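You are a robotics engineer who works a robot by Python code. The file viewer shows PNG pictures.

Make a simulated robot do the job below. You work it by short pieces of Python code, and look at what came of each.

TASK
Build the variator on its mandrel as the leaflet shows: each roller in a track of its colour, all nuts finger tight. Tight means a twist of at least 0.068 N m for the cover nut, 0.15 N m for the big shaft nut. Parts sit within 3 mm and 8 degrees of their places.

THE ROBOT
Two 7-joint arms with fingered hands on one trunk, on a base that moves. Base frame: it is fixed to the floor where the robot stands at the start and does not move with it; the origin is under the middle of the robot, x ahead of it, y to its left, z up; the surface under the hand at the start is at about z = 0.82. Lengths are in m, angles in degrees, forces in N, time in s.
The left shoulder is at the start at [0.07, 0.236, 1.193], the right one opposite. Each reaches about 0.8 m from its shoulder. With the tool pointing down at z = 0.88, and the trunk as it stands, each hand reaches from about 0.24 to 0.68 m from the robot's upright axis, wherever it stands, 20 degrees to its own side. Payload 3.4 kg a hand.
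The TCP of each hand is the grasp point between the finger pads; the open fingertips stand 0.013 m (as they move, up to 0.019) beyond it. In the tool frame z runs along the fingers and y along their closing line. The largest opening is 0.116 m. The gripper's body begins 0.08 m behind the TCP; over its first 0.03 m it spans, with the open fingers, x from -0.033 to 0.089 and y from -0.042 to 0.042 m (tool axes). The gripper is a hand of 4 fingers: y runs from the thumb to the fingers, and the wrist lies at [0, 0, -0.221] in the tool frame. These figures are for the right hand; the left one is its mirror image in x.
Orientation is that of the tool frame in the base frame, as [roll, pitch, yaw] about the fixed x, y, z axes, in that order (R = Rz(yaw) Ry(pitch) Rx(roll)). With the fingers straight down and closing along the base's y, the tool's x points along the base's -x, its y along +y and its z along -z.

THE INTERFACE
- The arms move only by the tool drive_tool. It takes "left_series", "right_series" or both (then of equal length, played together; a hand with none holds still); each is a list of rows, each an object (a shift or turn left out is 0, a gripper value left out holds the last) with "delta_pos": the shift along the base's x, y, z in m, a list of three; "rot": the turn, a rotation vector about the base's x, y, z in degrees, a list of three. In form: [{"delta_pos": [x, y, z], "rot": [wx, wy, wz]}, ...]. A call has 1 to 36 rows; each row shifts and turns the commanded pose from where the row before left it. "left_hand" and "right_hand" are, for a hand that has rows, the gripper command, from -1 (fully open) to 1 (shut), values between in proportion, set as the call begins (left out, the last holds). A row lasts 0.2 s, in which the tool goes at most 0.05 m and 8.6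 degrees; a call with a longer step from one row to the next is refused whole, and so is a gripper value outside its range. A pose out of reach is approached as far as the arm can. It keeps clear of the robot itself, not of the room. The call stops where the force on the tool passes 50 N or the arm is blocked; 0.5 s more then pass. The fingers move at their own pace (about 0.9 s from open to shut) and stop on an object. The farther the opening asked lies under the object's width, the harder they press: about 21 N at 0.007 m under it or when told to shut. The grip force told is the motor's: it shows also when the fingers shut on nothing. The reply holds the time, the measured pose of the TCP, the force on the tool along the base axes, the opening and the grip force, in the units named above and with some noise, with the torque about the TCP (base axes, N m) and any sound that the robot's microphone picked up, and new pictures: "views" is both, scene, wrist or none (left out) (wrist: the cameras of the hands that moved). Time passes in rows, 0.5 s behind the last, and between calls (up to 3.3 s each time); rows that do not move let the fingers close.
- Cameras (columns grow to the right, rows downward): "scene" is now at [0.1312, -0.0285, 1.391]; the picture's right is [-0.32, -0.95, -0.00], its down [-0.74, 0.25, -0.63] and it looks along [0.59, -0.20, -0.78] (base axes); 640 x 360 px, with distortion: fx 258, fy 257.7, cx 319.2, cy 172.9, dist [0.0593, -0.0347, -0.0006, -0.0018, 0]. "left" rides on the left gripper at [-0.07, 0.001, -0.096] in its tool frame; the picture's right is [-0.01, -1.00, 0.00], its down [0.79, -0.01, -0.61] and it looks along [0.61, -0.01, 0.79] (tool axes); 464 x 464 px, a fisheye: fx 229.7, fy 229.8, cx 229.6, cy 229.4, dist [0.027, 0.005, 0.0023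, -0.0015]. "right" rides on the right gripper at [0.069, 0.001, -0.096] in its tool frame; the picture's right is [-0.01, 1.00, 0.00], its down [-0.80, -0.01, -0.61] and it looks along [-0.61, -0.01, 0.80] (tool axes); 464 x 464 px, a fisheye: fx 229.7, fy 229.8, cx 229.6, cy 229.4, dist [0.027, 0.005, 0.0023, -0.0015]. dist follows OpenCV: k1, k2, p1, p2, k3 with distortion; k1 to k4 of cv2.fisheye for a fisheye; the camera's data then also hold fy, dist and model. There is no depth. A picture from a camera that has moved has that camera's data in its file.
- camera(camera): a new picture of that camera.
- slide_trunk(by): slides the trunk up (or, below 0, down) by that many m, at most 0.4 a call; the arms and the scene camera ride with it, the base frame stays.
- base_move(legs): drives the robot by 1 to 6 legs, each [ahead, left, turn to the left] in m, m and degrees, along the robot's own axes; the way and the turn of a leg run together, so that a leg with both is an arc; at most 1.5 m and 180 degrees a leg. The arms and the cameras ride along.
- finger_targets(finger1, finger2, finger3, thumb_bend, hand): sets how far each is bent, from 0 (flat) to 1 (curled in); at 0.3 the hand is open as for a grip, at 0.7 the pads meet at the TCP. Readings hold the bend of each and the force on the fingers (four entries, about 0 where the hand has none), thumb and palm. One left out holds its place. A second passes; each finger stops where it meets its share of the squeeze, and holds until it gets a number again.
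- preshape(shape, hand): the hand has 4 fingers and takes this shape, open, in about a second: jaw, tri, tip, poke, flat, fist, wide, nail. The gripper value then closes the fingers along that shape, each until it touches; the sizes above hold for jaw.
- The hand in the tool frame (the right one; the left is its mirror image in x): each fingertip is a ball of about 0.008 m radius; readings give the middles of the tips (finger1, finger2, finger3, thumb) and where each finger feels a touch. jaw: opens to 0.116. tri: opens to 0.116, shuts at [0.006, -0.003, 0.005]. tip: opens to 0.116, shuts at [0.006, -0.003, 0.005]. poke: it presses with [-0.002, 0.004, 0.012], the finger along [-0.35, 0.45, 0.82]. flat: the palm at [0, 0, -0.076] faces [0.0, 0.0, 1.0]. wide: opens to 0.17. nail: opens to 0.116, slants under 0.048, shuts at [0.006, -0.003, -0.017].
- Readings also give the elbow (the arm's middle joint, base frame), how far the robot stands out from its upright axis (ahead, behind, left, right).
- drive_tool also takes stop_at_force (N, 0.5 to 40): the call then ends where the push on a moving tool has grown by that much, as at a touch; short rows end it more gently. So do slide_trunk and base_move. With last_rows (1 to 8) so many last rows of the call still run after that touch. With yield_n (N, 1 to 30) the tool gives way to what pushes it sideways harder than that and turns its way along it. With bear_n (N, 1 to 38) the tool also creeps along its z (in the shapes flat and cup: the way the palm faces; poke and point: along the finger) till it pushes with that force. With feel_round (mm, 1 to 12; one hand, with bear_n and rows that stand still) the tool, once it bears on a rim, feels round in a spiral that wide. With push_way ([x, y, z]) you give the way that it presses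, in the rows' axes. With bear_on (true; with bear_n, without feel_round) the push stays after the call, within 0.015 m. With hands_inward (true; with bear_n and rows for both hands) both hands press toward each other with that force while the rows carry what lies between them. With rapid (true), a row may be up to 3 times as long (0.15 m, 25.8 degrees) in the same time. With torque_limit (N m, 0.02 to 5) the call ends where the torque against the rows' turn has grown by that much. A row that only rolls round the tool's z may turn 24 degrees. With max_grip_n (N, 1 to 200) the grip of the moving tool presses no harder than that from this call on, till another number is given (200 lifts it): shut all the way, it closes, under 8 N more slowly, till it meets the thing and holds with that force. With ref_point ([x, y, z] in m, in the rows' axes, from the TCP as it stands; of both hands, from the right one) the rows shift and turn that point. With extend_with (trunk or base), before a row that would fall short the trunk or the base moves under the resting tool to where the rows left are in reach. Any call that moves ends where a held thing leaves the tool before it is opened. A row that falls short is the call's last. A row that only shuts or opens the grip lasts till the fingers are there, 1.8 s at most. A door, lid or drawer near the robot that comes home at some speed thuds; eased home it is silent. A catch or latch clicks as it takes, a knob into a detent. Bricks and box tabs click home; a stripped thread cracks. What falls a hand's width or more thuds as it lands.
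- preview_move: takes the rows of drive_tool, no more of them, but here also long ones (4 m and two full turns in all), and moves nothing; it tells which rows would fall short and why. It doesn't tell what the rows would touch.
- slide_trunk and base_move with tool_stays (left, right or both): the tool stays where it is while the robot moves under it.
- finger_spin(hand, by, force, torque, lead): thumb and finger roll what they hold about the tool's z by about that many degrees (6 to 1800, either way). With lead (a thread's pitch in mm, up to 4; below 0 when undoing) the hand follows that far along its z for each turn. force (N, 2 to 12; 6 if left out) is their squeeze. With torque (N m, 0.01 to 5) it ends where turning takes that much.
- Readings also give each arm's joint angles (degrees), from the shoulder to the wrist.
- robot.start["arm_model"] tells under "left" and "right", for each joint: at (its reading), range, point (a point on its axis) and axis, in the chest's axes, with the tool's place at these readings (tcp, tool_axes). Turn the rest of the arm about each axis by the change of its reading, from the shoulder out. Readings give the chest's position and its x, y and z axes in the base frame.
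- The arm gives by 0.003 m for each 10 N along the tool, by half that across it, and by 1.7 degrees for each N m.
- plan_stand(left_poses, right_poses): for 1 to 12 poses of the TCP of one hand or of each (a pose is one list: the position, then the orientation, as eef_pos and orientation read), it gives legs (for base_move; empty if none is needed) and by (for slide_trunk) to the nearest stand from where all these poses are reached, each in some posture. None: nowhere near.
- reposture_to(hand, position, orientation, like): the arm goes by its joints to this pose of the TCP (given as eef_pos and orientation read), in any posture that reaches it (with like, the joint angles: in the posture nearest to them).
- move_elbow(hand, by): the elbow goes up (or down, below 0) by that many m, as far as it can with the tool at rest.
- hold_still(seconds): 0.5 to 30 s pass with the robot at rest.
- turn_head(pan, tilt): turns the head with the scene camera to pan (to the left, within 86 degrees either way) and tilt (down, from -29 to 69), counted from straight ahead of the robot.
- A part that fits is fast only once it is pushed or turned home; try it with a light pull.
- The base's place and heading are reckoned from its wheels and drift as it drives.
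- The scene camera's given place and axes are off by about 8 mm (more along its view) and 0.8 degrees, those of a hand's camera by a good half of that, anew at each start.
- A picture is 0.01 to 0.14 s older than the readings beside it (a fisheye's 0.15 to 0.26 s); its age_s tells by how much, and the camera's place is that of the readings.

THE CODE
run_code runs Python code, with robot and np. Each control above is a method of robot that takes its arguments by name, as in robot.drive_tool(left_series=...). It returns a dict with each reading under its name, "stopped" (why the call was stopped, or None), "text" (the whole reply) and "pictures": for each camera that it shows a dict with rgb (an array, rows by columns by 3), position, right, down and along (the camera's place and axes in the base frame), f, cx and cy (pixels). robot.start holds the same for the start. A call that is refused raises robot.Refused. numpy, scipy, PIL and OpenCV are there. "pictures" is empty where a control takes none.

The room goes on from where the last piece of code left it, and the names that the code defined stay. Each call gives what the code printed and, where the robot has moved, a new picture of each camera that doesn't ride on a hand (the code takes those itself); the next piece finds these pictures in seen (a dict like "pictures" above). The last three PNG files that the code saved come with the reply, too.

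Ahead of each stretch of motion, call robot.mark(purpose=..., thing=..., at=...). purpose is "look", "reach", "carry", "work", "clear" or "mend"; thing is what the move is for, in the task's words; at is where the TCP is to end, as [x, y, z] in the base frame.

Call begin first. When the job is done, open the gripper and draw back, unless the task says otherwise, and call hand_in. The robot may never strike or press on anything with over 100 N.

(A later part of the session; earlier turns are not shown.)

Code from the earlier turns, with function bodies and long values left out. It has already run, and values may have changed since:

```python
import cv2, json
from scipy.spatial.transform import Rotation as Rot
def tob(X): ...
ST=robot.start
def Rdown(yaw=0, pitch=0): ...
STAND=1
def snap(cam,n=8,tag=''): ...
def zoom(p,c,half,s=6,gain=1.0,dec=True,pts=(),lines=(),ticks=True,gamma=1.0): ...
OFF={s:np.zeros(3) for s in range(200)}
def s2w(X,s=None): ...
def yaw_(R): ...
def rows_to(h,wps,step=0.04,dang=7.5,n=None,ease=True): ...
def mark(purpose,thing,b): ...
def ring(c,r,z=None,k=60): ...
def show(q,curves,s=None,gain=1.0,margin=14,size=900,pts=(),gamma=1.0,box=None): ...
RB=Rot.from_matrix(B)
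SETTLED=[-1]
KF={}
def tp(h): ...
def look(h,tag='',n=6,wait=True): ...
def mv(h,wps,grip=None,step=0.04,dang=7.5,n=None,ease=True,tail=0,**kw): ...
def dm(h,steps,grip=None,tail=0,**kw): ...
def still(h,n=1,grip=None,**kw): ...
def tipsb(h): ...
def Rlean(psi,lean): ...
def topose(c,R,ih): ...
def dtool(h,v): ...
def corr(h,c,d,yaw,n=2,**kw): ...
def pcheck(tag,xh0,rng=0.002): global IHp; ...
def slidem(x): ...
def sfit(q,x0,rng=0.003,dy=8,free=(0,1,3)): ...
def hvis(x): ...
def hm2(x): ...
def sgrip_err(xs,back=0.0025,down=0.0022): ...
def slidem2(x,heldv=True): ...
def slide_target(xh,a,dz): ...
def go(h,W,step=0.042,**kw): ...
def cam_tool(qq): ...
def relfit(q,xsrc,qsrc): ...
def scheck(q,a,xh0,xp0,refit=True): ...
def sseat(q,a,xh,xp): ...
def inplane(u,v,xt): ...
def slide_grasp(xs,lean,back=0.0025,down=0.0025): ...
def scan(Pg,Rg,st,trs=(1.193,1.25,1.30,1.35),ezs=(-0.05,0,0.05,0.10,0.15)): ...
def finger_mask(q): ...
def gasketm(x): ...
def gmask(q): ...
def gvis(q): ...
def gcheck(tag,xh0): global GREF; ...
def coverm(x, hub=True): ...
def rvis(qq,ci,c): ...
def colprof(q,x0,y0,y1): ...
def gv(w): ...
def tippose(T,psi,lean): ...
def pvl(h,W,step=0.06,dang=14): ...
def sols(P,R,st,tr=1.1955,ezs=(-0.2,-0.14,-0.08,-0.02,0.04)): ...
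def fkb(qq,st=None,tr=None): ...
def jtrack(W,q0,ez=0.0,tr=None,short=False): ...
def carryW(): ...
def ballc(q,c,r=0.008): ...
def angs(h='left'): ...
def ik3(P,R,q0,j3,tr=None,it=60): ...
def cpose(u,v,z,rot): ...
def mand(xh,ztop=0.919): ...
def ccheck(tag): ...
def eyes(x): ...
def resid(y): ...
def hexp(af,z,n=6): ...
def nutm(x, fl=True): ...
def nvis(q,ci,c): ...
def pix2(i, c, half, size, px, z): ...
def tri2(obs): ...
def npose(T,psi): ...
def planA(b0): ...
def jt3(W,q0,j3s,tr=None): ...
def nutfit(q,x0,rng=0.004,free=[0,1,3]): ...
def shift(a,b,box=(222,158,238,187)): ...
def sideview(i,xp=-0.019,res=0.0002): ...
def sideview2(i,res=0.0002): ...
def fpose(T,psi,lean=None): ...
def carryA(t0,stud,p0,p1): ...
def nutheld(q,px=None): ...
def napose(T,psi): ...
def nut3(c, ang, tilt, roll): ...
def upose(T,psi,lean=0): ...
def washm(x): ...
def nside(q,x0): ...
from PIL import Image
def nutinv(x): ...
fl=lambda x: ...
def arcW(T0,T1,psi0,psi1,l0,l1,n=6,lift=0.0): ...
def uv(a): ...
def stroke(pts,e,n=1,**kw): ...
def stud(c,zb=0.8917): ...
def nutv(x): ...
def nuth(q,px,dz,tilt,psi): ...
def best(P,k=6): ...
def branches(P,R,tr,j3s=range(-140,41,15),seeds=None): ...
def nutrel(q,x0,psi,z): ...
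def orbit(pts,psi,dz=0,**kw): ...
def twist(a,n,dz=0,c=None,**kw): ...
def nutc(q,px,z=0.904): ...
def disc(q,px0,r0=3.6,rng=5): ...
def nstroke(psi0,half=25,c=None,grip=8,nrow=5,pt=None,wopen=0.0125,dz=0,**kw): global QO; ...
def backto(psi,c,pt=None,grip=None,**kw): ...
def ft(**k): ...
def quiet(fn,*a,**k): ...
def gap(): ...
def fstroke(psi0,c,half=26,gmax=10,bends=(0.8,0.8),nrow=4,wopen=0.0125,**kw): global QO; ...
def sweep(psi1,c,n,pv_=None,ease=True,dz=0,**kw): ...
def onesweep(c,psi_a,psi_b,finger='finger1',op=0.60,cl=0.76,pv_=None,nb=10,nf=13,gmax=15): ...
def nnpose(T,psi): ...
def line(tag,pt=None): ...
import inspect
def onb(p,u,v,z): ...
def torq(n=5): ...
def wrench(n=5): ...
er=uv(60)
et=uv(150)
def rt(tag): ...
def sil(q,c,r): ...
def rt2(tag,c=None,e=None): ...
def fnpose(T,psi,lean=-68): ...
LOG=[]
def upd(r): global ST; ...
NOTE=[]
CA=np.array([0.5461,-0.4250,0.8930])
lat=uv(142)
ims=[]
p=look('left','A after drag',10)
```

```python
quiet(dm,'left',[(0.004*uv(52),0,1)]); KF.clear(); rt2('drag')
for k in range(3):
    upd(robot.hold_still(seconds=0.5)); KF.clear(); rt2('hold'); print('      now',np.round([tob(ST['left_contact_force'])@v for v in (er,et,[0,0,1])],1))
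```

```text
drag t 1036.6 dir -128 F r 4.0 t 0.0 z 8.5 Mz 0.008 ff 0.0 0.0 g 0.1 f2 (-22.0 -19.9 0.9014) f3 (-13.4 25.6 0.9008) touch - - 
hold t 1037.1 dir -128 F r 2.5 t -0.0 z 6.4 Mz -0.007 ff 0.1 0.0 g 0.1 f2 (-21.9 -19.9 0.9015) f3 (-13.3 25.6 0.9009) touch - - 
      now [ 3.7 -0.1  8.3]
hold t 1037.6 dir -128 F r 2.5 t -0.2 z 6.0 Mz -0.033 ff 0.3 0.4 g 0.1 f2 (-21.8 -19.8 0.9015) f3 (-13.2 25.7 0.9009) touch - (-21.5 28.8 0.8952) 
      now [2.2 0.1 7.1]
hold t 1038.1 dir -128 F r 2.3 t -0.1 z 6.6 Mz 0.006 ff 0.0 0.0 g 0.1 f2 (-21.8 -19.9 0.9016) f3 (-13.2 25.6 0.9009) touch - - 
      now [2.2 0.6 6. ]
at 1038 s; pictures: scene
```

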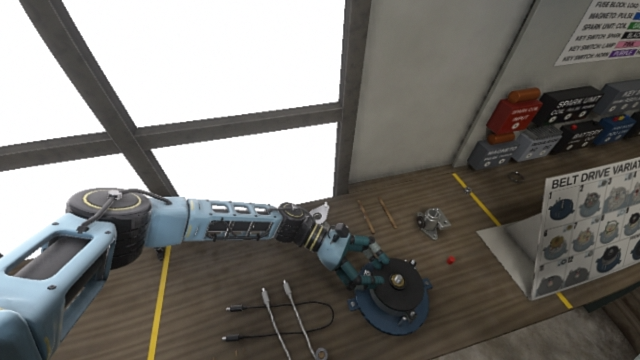

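```python
for s in LOG[-5:]:
    Fr=np.array(s.get('left_mean force') or s['left_contact_force']); Rs_=Rot.from_rotvec([0,0,OFF[STAND][2]])
    F=tob(Rs_.apply(Fr)); M=tob(Rs_.apply(s['left_moment'])); b=tob(s2w(np.array(s['left_eef_pos']))); q=b+np.cross(F,M)/(F@F); q=q+F*(0.895-q[2])/F[2]; d=q-np.r_[CA[:2],0]
    print(s['t'],np.round([F@er,F@et,F[2]],1),'line meets z=0.895 at r %.1f t %.1f'%(d@er*1e3,d@et*1e3),s['left_finger forces'])
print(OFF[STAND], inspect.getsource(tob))
p=look('left','on plate',8); s=snap('scene',6)
Image.fromarray(cv2.resize(p['rgb'],(928,928),interpolation=cv2.INTER_CUBIC)).save('/tmp/a.png'); Image.fromarray(zoom(s,(370,265),(60,45),8,1.3)).save('/tmp/b.png')
```

```text
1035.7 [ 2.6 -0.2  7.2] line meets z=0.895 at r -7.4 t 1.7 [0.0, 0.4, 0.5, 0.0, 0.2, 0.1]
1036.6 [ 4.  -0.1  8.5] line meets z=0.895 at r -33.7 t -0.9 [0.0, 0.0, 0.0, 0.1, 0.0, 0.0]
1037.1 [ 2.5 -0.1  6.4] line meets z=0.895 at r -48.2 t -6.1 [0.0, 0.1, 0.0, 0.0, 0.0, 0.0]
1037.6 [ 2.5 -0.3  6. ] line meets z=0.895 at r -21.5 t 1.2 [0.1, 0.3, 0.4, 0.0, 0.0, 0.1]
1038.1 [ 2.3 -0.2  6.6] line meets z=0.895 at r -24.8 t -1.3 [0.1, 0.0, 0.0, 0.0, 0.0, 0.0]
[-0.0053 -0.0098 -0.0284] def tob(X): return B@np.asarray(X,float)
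at 1039 s; pictures: scene, a.png, b.png
```

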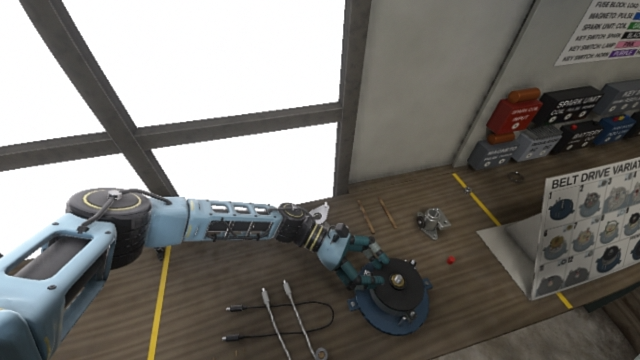

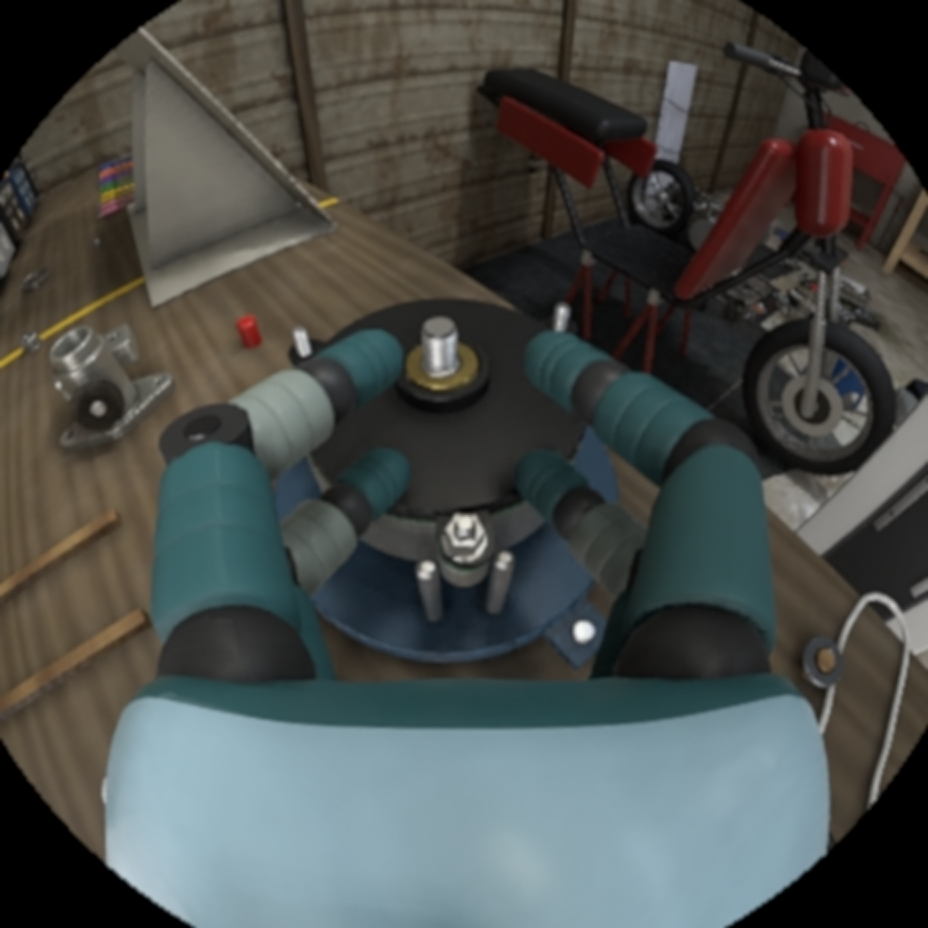

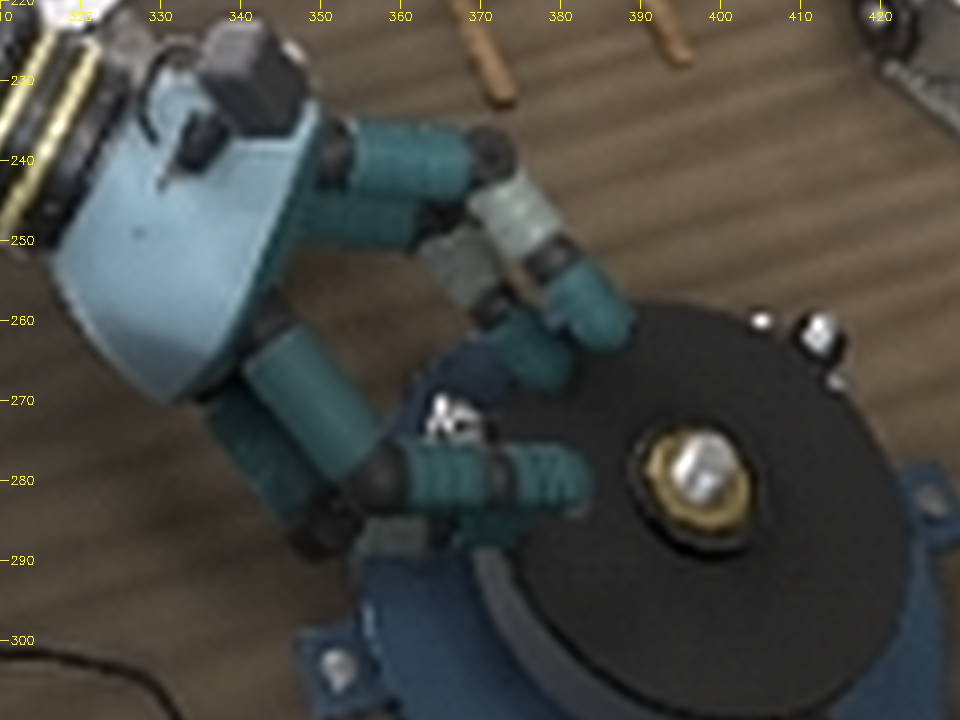

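```python
FB=np.array([0.019,0,-0.0175])
def fbpose(T,psi): R=Rdown(psi); return topose(T,R,FB),R
KF.clear(); b,R=tp('left'); c=np.r_[CA[:2],0]
W=[(b+[0,0,0.025]+0.01*er,R),(c+0.01*er+[0,0,0.955],Rlean(200,-60)),(c+0.015*er+[0,0,0.955],Rlean(155,-33)),(c+0.018*er+[0,0,0.945],Rlean(110,-6)),(fbpose(c+[0,0,0.95],80)[0],Rdown(80))]
jt3(W,ST['left_joint angles'],[-105,-105])
rows=rows_to('left',W,0.03,13); r=robot.preview_move(left_series=rows); print(len(rows),r['text'][:40])
if 'every row is in reach' in r['text']:
    mark('reach','cover nut',fbpose(c+[0,0,0.901],80)[0])
    quiet(mv,'left',W,step=0.03,dang=13,rapid=True)
    upd(robot.preshape(shape='nail',hand='left')); KF.clear()
    quiet(still,'left',3,gv(0.014),max_grip_n=8); KF.clear()
    quiet(go,'left',[fbpose(c+[0,0,0.917],80)],step=0.015); KF.clear()
    p=look('left','nail far over A',8); rt2('at'); print(ST['left_joint angles'])
    x=nutfit(p,np.r_[CA[:2],0.8978,-10,0,0],0.003); tb=tipsb('left')
    Image.fromarray(show(p,nutm(x,False),gain=1.3,margin=40,pts=[tb[1],tb[2]])).save('/tmp/a.png'); print(NOTE)
```

```text
[66, 34, -105, 83, -11, 44, 154] m 18 e 0.000 tcp [ 0.539 -0.431  0.946] wrist [ 0.67  -0.263  1.006] elb [ 0.61 -0.01  1.16]
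[75, 15, -105, 58, -31, 78, 159] m 13 e 0.000 tcp [ 0.551 -0.416  0.955] wrist [ 0.731 -0.351  1.066] elb [ 0.61 -0.1   1.19]
[82, -3, -105, 52, -60, 94, 142] m 20 e 0.000 tcp [ 0.554 -0.412  0.955] wrist [ 0.663 -0.463  1.141] elb [ 0.58 -0.18  1.22]
[87, 7, -105, 86, -88, 80, 124] m 30 e 0.000 tcp [ 0.555 -0.409  0.945] wrist [ 0.563 -0.431  1.165] elb [ 0.61 -0.14  1.25]
[85, 12, -105, 94, -96, 75, 99] m 35 e 0.000 tcp [ 0.549 -0.406  0.932] wrist [ 0.549 -0.406  1.154] elb [ 0.62 -0.12  1.24]
15 every row is in reach
left fingertips at
at t 1047.3 dir 5 F r -0.1 t -0.2 z -0.2 Mz 0.047 ff 0.1 0.0 g 0.1 f2 (-4.3 13.0 0.9167) f3 (5.6 -15.5 0.9156) touch - - 
[99.4, 1.5, -127.1, 92.2, -80.3, 53.3, 99.5]
fit [0.5455, -0.4265, 0.8978, -10.7285, 0.0, 0.0] n 55 med px 0.37 sd [0.15, 0.18, 6.33]
[]
at 1047 s; pictures: scene, a.png
```

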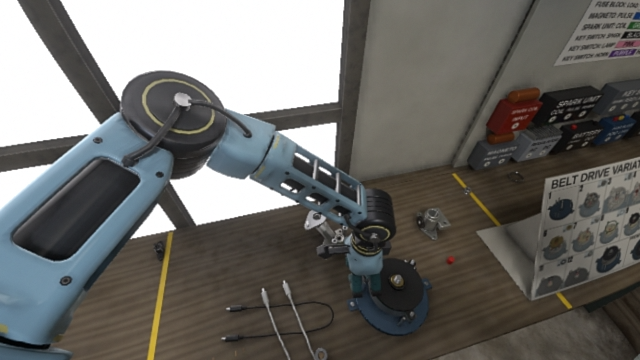

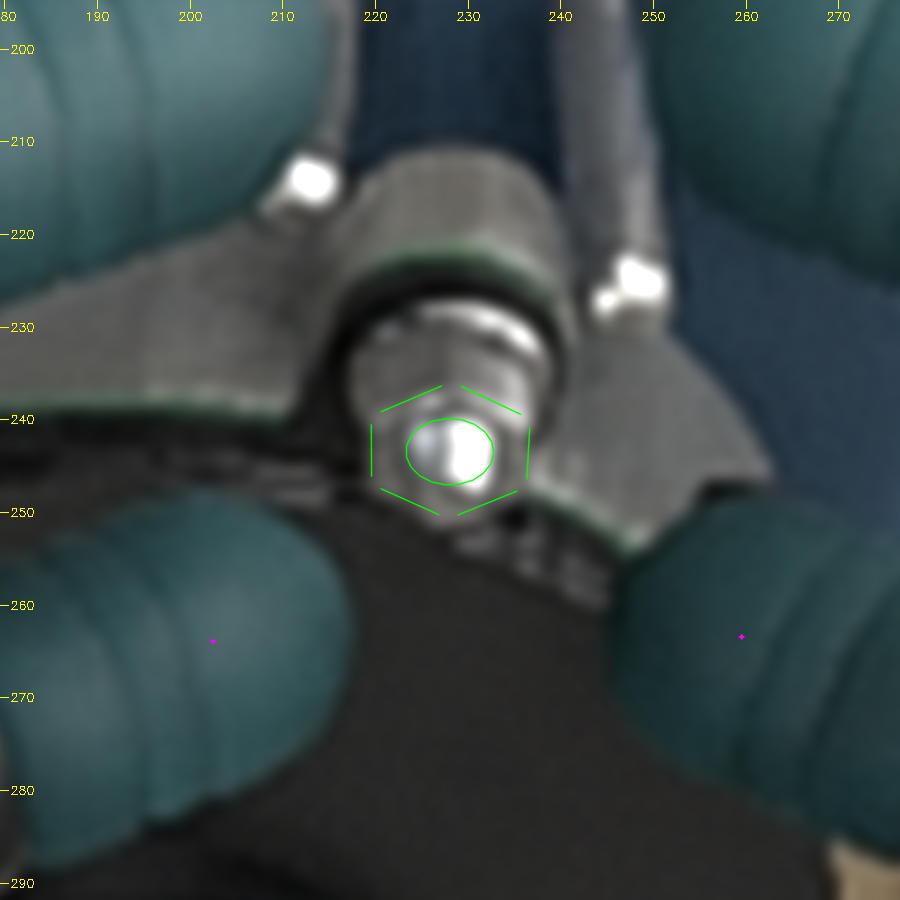

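```python
CA=np.array([0.5456,-0.4262,0.9007])
def rn(tag,c=None):
    c=CA if c is None else c
    F=tob(ST['left_mean force'] if 'left_mean force' in ST else ST['left_contact_force']); M=tob(ST['left_moment']); KF.clear(); b,R=tp('left'); Q=RB*R; ff=ST['left_finger forces']; T=np.array(ST['left_fingertips']); Mz=M[2]-np.cross(np.r_[c[:2]-b[:2],0],F)[2]
    tc=ST.get('left_touch') or [None]*4; f=lambda k:'-' if tc[k] is None else '(%.1f %.1f %.4f)'%((tc[k][0]-0.019)*1e3,tc[k][1]*1e3,(b+Q.apply(tc[k]))[2]); tb=tipsb('left'); m=(tb[1]+tb[2])/2
    print(tag,'t %.1f yaw %.0f'%(ST['t'],yaw_(R)),'F',np.round(F,1),'Mz %.3f'%Mz,'ff',ff[1],ff[2],'g',ST['left_gripper_force'],'y %.1f %.1f'%(T[1,1]*1e3,T[2,1]*1e3),'ballz %.4f %.4f'%(tb[1,2],tb[2,2]),'off',np.round((m[:2]-c[:2])*1e3,1),'touch',f(1),f(2),ST['stopped'] or ''); return Mz
quiet(dm,'left',[([-0.0018,-0.0012,-0.0152],0,3)],tail=2); rn('down'); SETTLED[0]=ST['t']
p=look('left','nail far at A',8,wait=False); tb=tipsb('left'); x=nutfit(p,x,0.002)
Image.fromarray(show(p,nutm(x,False),gain=1.3,margin=30,pts=[tb[1],tb[2]])).save('/tmp/a.png')
```

```text
down t 1048.6 yaw 80 F [-0.1 -0.3 -0. ] Mz 0.021 ff 0.0 0.0 g 0.1 y 14.9 -15.2 ballz 0.9027 0.9016 off [-1.5 -1.1] touch - - 
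fit [0.5447, -0.4269, 0.8978, -2.8803, 0.0, 0.0] n 50 med px 0.28 sd [0.15, 0.18, 6.41]
at 1049 s; pictures: scene, a.png
```

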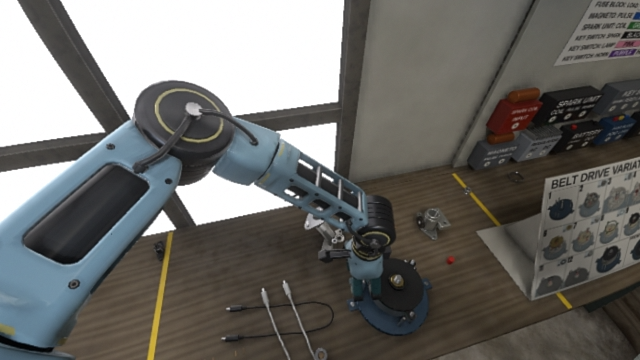

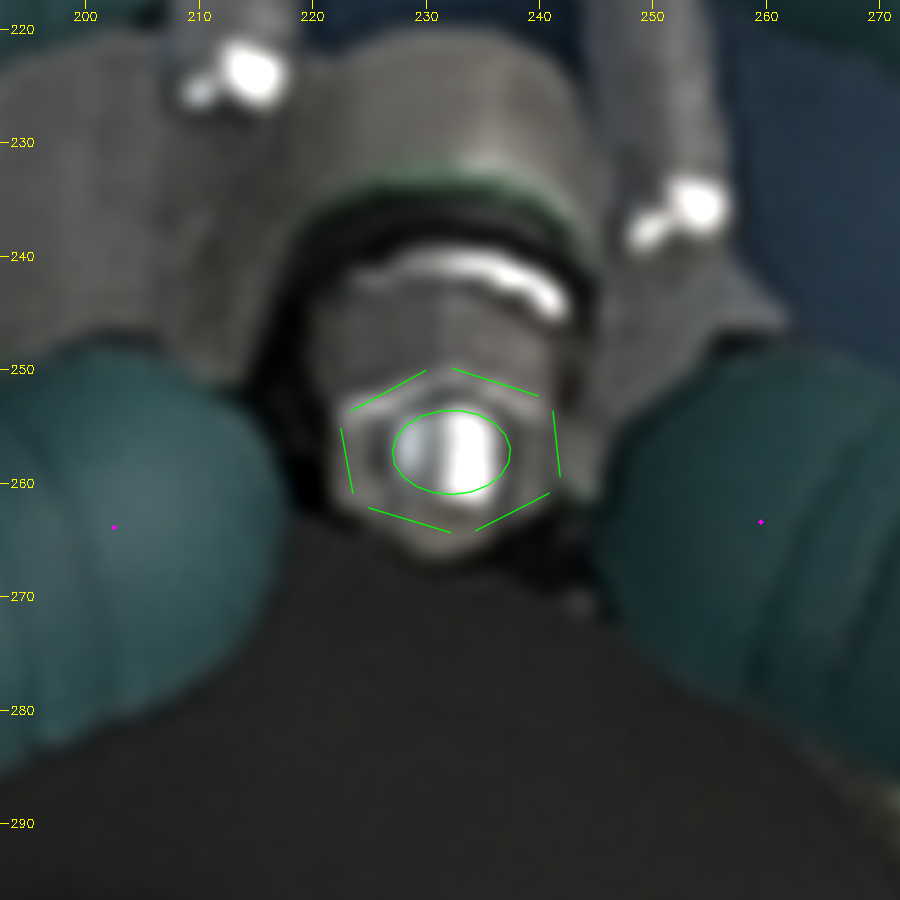

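```python
CA=np.array([0.5448,-0.4268,0.9002]); mark('work','cover nut',tp('left')[0])
quiet(dm,'left',[([0.0003,0.0003,-0.002],0,1)],tail=1); rn('low')
quiet(still,'left',3,1.0,max_grip_n=8); rn('shut'); print(ST['left_width'])
p=snap('left',4,'nail far shut'); ims=[zoom(p,(231,254),24,12,1.4,gamma=0.8)]
Image.fromarray(np.hstack(ims)).save('/tmp/a.png')
```

```text
low t 1049.4 yaw 80 F [-0.2 -0.3 -0.6] Mz -0.006 ff 0.1 0.1 g 0.1 y 14.9 -15.2 ballz 0.9007 0.8995 off [-0.4  0.2] touch - - 
shut t 1050.9 yaw 80 F [1.9 1.7 3.6] Mz -0.008 ff 0.0 0.0 g 7.9 y 8.9 -4.8 ballz 0.9048 0.9037 off [-1.2  0.1] touch - - 
0.0
at 1051 s; pictures: scene, a.png
```

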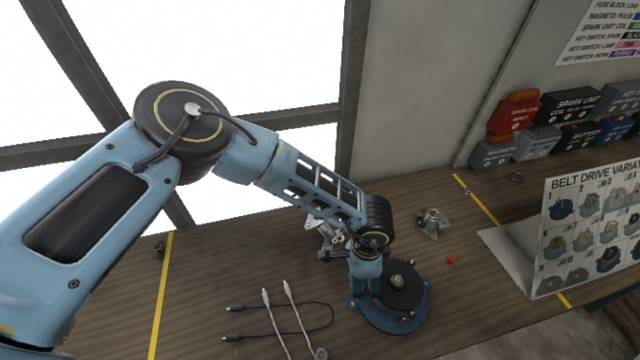

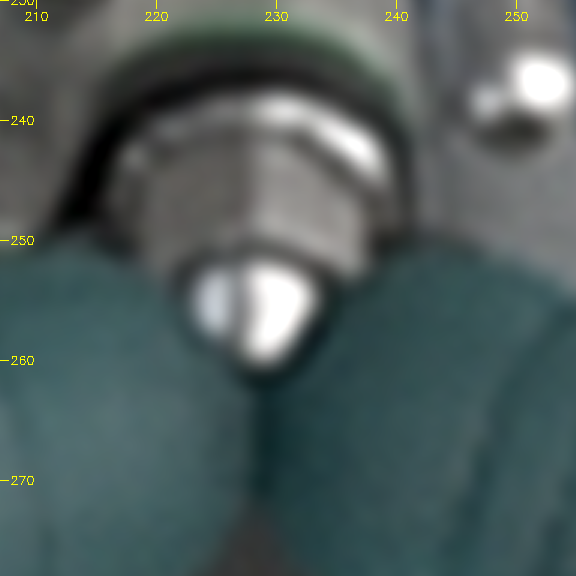

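```python
ims=ims[:1]
for k in range(2):
    quiet(dm,'left',[(np.r_[0.0008*uv(170)[:2]*(k==0),-0.003],0,1)],tail=2); rn('p%d'%k); print('   ',ST['left_fingertips'][1:3],ST['left_width'])
    p=snap('left',4,'nail far press'); ims.append(zoom(p,(231,254),24,12,1.4,gamma=0.8))
Image.fromarray(np.hstack(ims)).save('/tmp/a.png'); print(NOTE)
```

```text
p0 t 1054.3 yaw 80 F [ 3.5  2.7 10.6] Mz 0.021 ff 2.9 3.8 g 8.2 y 9.5 -7.0 ballz 0.9031 0.9023 off [-0.9  1.6] touch (-1.5 5.2 0.8939) (-1.5 -5.0 0.8939) 
    [[0.019, 0.0095, -0.021], [0.0187, -0.007, -0.0202]] 0.0
p1 t 1055.5 yaw 80 F [ 4.6  1.7 12.9] Mz -0.007 ff 2.8 4.8 g 7.5 y 9.5 -7.7 ballz 0.9006 0.8998 off [-0.6  1.3] touch (-2.1 5.4 0.8926) (-1.7 -4.7 0.8927) 
    [[0.019, 0.0095, -0.021], [0.02, -0.0077, -0.0201]] 0.0
[]
at 1056 s; pictures: scene, a.png
```

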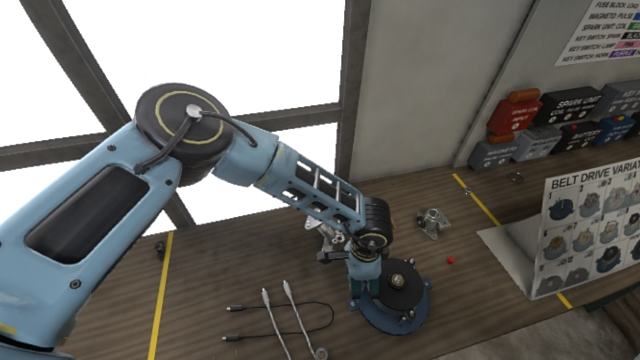

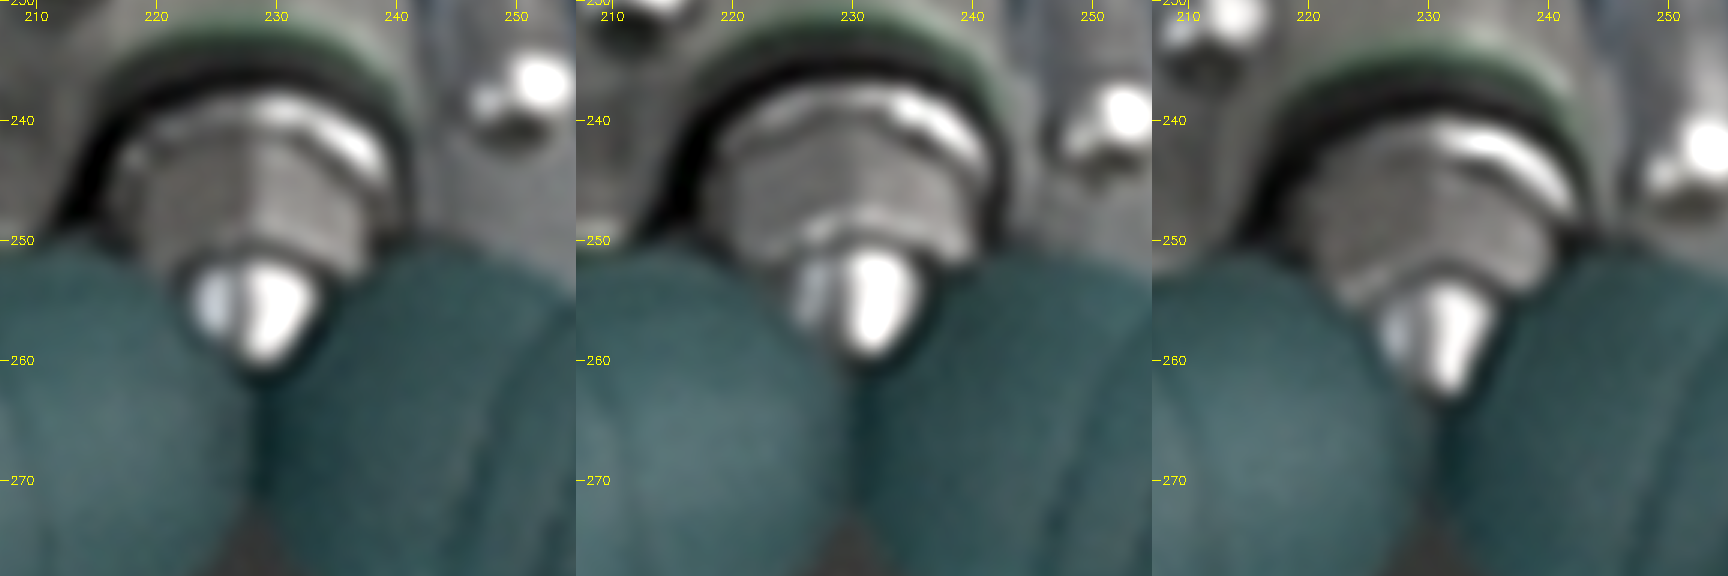

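```python
quiet(still,'left',3,1.0,max_grip_n=16); rn('sq'); print('   ',ST['left_fingertips'][1:3],ST['left_width'])
p=snap('left',4,'nail far sq'); ims=[zoom(p,(231,254),24,12,1.4,gamma=0.8)]
Image.fromarray(np.hstack(ims)).save('/tmp/a.png'); print(NOTE)
```

```text
sq t 1057.8 yaw 80 F [ 4.2  4.9 15.6] Mz -0.037 ff 0.0 3.8 g 15.9 y 8.8 -5.6 ballz 0.9022 0.9033 off [-1.3  1.8] touch - (-2.6 -3.5 0.8960) 
    [[0.0188, 0.0088, -0.0208], [0.019, -0.0056, -0.0218]] 0.0004
[]
at 1058 s; pictures: scene, a.png
```

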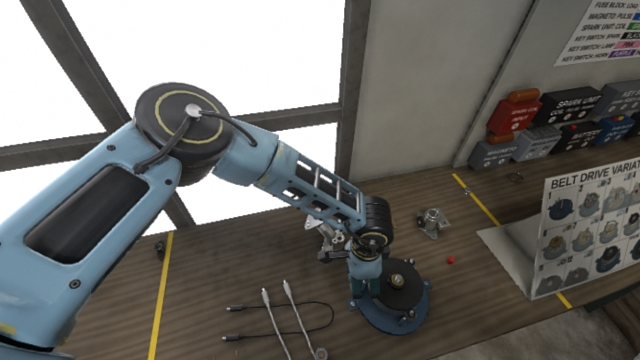

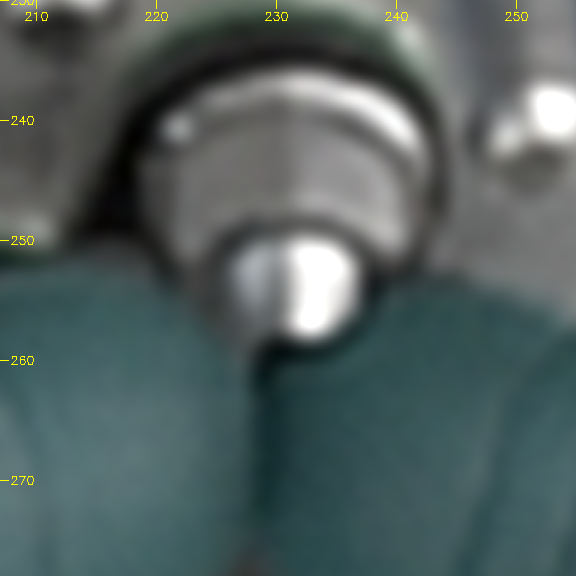

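```python
quiet(dm,'left',[(-0.002*uv(80)-[0,0,0.004],0,2)],1.0,tail=2,max_grip_n=8); rn('press'); print('   ',ST['left_fingertips'][1:3],ST['left_width'])
p=snap('left',4,'nail far sq'); ims.append(zoom(p,(231,254),24,12,1.4,gamma=0.8))
Image.fromarray(np.hstack(ims)).save('/tmp/a.png'); print(NOTE)
```

```text
press t 1059.2 yaw 80 F [ 5.7  3.5 22.8] Mz -0.047 ff 0.4 10.0 g 8.3 y 8.8 -6.1 ballz 0.9012 0.9032 off [-0.8  1.5] touch - (-4.2 -1.9 0.8960) 
    [[0.0188, 0.0088, -0.0208], [0.0184, -0.0061, -0.0228]] 0.0009
[]
at 1059 s; pictures: scene, a.png
```

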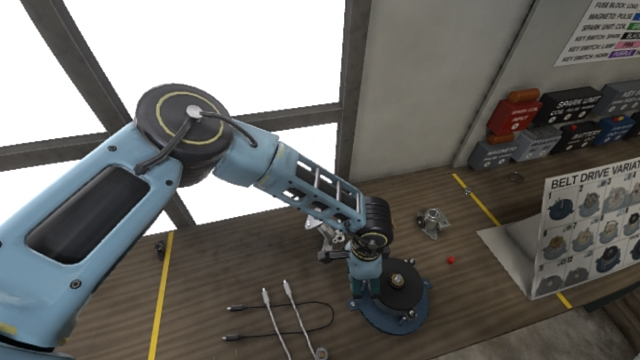

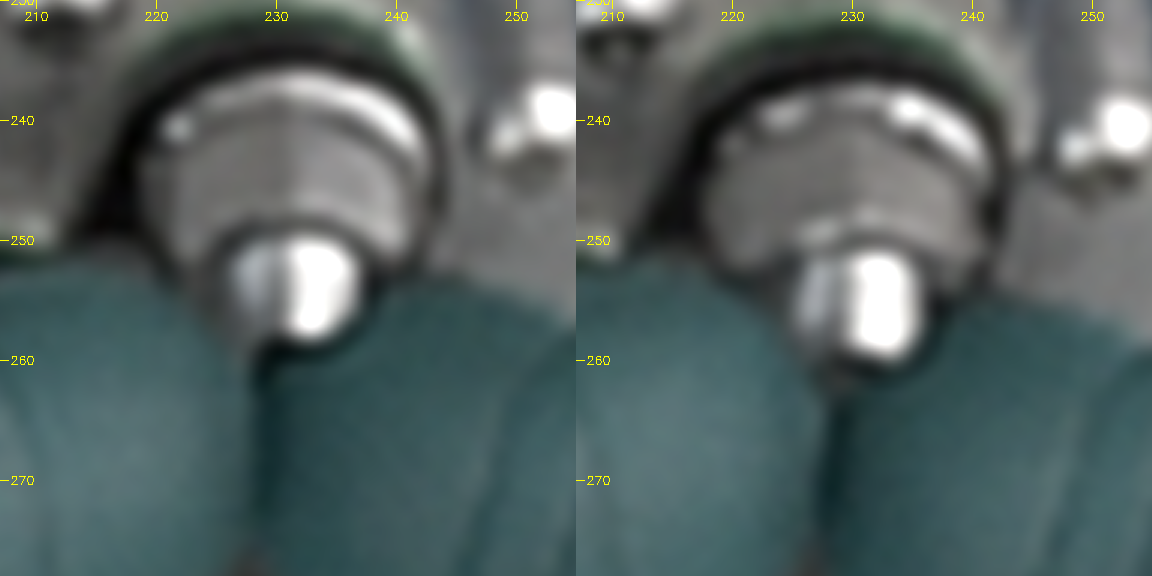

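```python
quiet(dm,'left',[(0.0015*uv(80)+[0,0,0.0085],0,2)],gv(0.007),tail=2,max_grip_n=6); rn('open'); print('   ',ST['left_fingertips'][1:3],ST['left_width']); SETTLED[0]=ST['t']
p=look('left','nail far open',6); rn('rest'); tb=tipsb('left'); x=nutfit(p,x,0.002)
Image.fromarray(show(p,nutm(x,False),gain=1.3,margin=22,pts=[tb[1],tb[2]])).save('/tmp/a.png'); print(NOTE)
```

```text
open t 1060.5 yaw 80 F [0.6 1.  6.5] Mz 0.029 ff 0.1 0.0 g 0.1 y 11.0 -8.8 ballz 0.9019 0.9047 off [-3.8  0.9] touch - - 
    [[0.0189, 0.011, -0.0177], [0.0184, -0.0088, -0.0204]] 0.0072
rest t 1060.5 yaw 80 F [0.6 1.  6.5] Mz 0.029 ff 0.1 0.0 g 0.1 y 11.0 -8.8 ballz 0.9019 0.9047 off [-3.8  0.9] touch - - 
fit [0.5437, -0.4244, 0.8978, -33.7438, 0.0, 0.0] n 45 med px 0.36 sd [0.2, 0.28, 6.89]
[]
at 1061 s; pictures: scene, a.png
```

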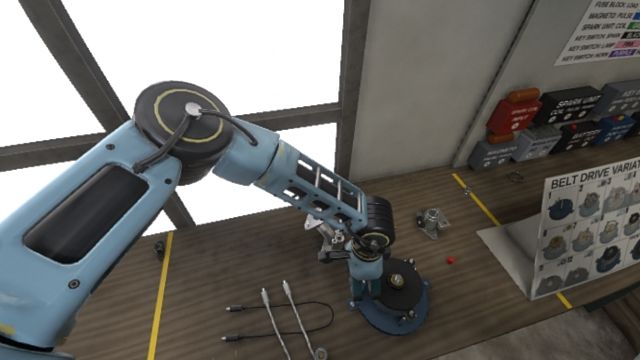

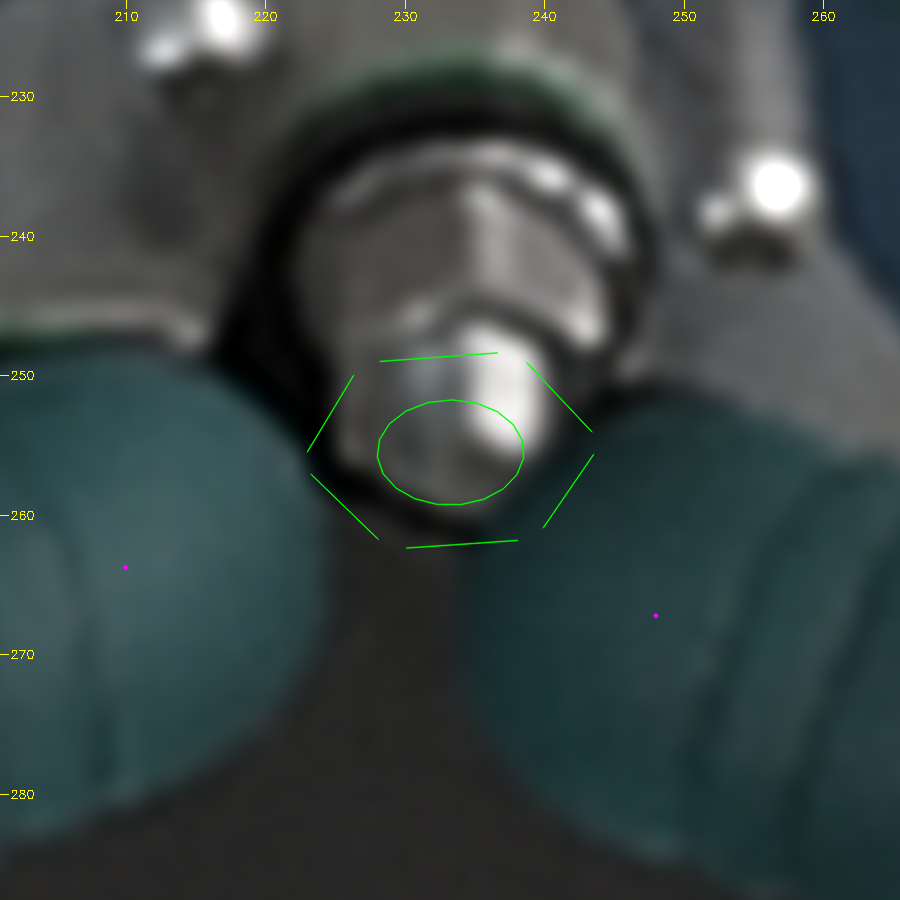

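```python
CA=np.array([0.5446,-0.4258,0.9002])
quiet(dm,'left',[(0.0028*uv(-10)+0.0005*uv(80),0,1),([0,0,-0.006],0,2)],tail=2); rn('down'); print('   ',ST['left_fingertips'][1:3],ST['left_width'])
p=snap('left',4,'nail far down'); ims=[zoom(p,(231,254),24,12,1.4,gamma=0.8)]
Image.fromarray(np.hstack(ims)).save('/tmp/a.png'); print(NOTE)
```

```text
down t 1061.8 yaw 80 F [ 0.1  1.1 10.1] Mz 0.013 ff 0.0 0.0 g 0.1 y 11.0 -11.4 ballz 0.8967 0.8951 off [2.6 1.4] touch - - 
    [[0.0191, 0.011, -0.0191], [0.0187, -0.0114, -0.0175]] 0.0076
[]
at 1062 s; pictures: scene, a.png
```

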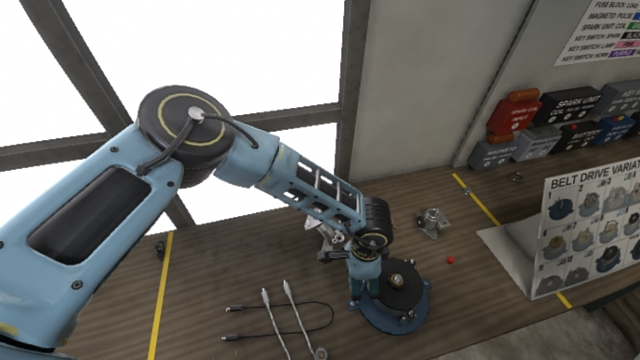

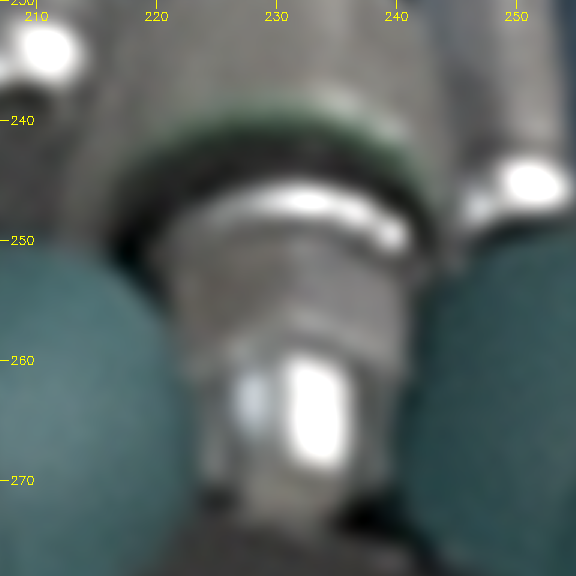

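```python
quiet(dm,'left',[([0,0,0.0015],0,1)],1.0,tail=3,max_grip_n=6); rn('shut'); print('   ',ST['left_fingertips'][1:3],ST['left_width'])
p=snap('left',4,'nail far shut'); ims.append(zoom(p,(231,254),24,12,1.4,gamma=0.8))
Image.fromarray(np.hstack(ims)).save('/tmp/a.png'); print(NOTE)
```

```text
shut t 1066.8 yaw 80 F [2.9 4.2 9.7] Mz 0.003 ff 0.0 0.1 g 6.2 y 9.6 -7.3 ballz 0.9020 0.9022 off [2.3 0.6] touch - - 
    [[0.0195, 0.0096, -0.0204], [0.0186, -0.0073, -0.0206]] 0.0
[]
at 1067 s; pictures: scene, a.png
```

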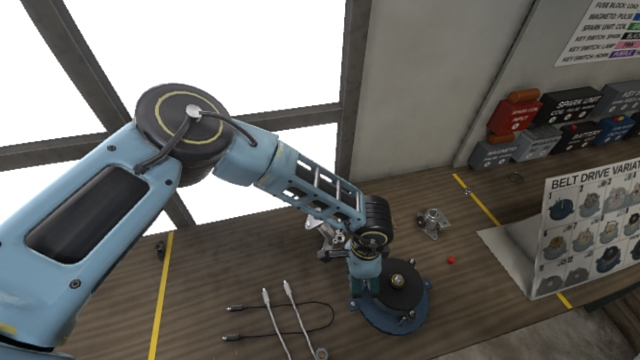

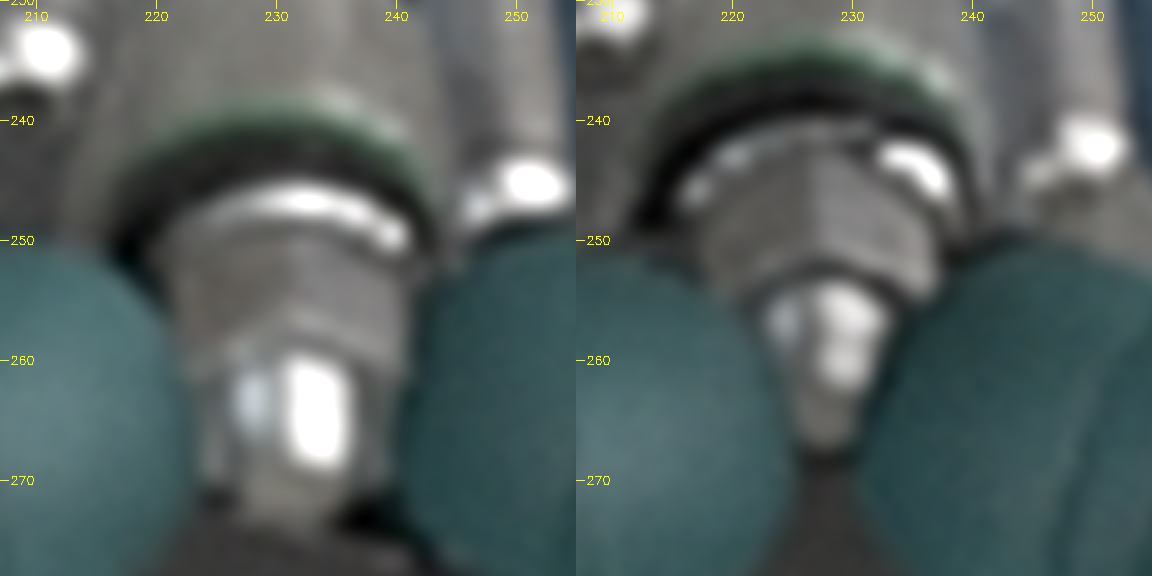

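```python
quiet(dm,'left',[([0,0,-0.003]+0.0008*uv(170),0,1)],tail=2); rn('press')
p=snap('left',4,'nail far press'); ims=[zoom(p,(231,254),24,12,1.4,gamma=0.8)]
quiet(sweep,-25,None,3,FB,ease=False,by=True); rn('turn')
p=snap('left',4,'nail far turn'); ims.append(zoom(p,(231,254),24,12,1.4,gamma=0.8))
Image.fromarray(np.hstack(ims)).save('/tmp/a.png'); print(NOTE)
```

```text
press t 1067.6 yaw 80 F [ 2.6  4.7 10.8] Mz 0.049 ff 1.5 1.8 g 6.4 y 11.6 -7.3 ballz 0.8976 0.8978 off [0.7 0.7] touch (3.0 6.4 0.8920) (1.3 -4.1 0.8933) 
turn t 1069.3 yaw 55 F [-1.2 -9.5  2. ] Mz -0.006 ff 0.0 0.1 g 5.7 y 9.6 -6.1 ballz 0.8957 0.8986 off [ 0.1 -4.1] touch - - 
[]
at 1070 s; pictures: scene, a.png
```

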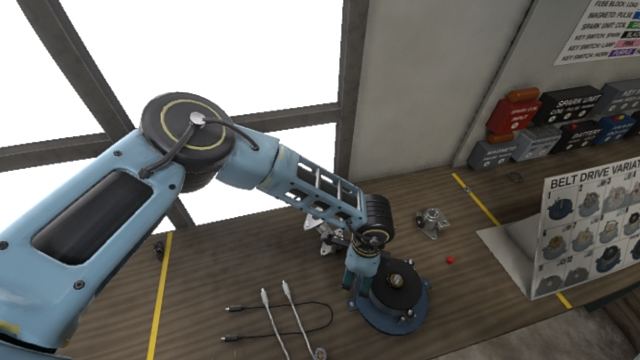

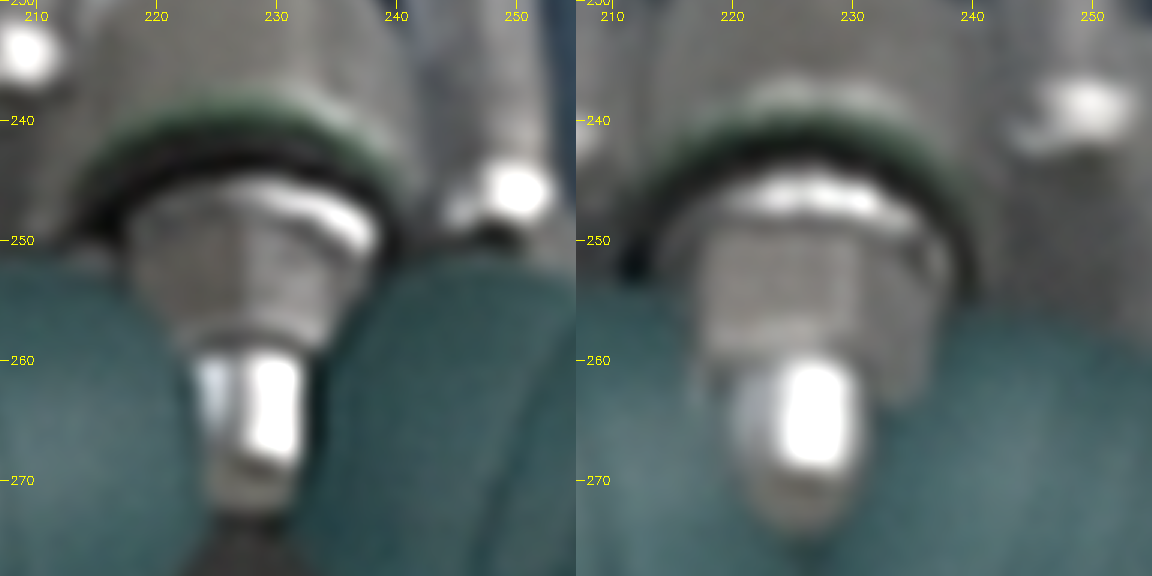

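```python
p=look('left','nail far after',8); rn('rest'); print(ST['text'][:760]); tb=tipsb('left')
Image.fromarray(show(p,nutm(np.r_[CA[:2],0.8978,-12,0,0],True)+[sil(p,tb[1],0.0078),sil(p,tb[2],0.0078),ring(np.r_[0.5128,-0.4814,0.8948],0.056,k=200)],gain=1.4,margin=34,pts=[tb[1],tb[2]],box=np.array([np.r_[CA[:2],0.8978]]))).save('/tmp/a.png')
s=snap('scene',8); Image.fromarray(zoom(s,(372,275),(34,26),14,1.5)).save('/tmp/b.png')
```

```text
rest t 1070.3 yaw 56 F [-1.1 -7.2  6.7] Mz 0.077 ff 0.0 1.3 g 6.0 y 11.7 -8.8 ballz 0.8944 0.8975 off [ 0.3 -2.6] touch - (3.3 -3.7 0.8915) 
t: 1070.3
left_eef_pos: [0.4387, -0.5291, 0.8761]
left_orientation: [180.0, -0.9, -137.2]
left_contact_force: [-2.4, -5.2, 5.5]
left_mean force: [-2.9, -6.7, 6.74]
left_moment: [0.12, -0.06, 0.15]
left_width: 0.0004
left_gripper_force: 6.0
left_shape: nail
left_bend: [0.75, 0.73, 0.76, 0.54]
left_finger forces: [0.1, 0.0, 1.3, 0.0, 0.0, 0.0]
left_fingertips: [[-0.019, 0.0081, -0.0167], [0.0187, 0.0117, -0.0178], [0.0193, -0.0088, -0.0209], [-0.0192, -0.0068, -0.0156]]
left_touch: [-, -, [0.0223, -0.0037, -0.0149], -]
left_joint angles: [94.4, 1.2, -126.6, 87.2, -82.2, 52.9, 72.6]
left_elbow: [0.5405, -0.2958, 1.2715]
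right_eef_pos: [0.1262, -0.7059, 1.131]
right_orientation: [-179.7, 0.1, -172.0]
right_contact_force: [0.2, -0.9, -0.6]
right_mean forc
at 1072 s; pictures: scene, a.png, b.png
```

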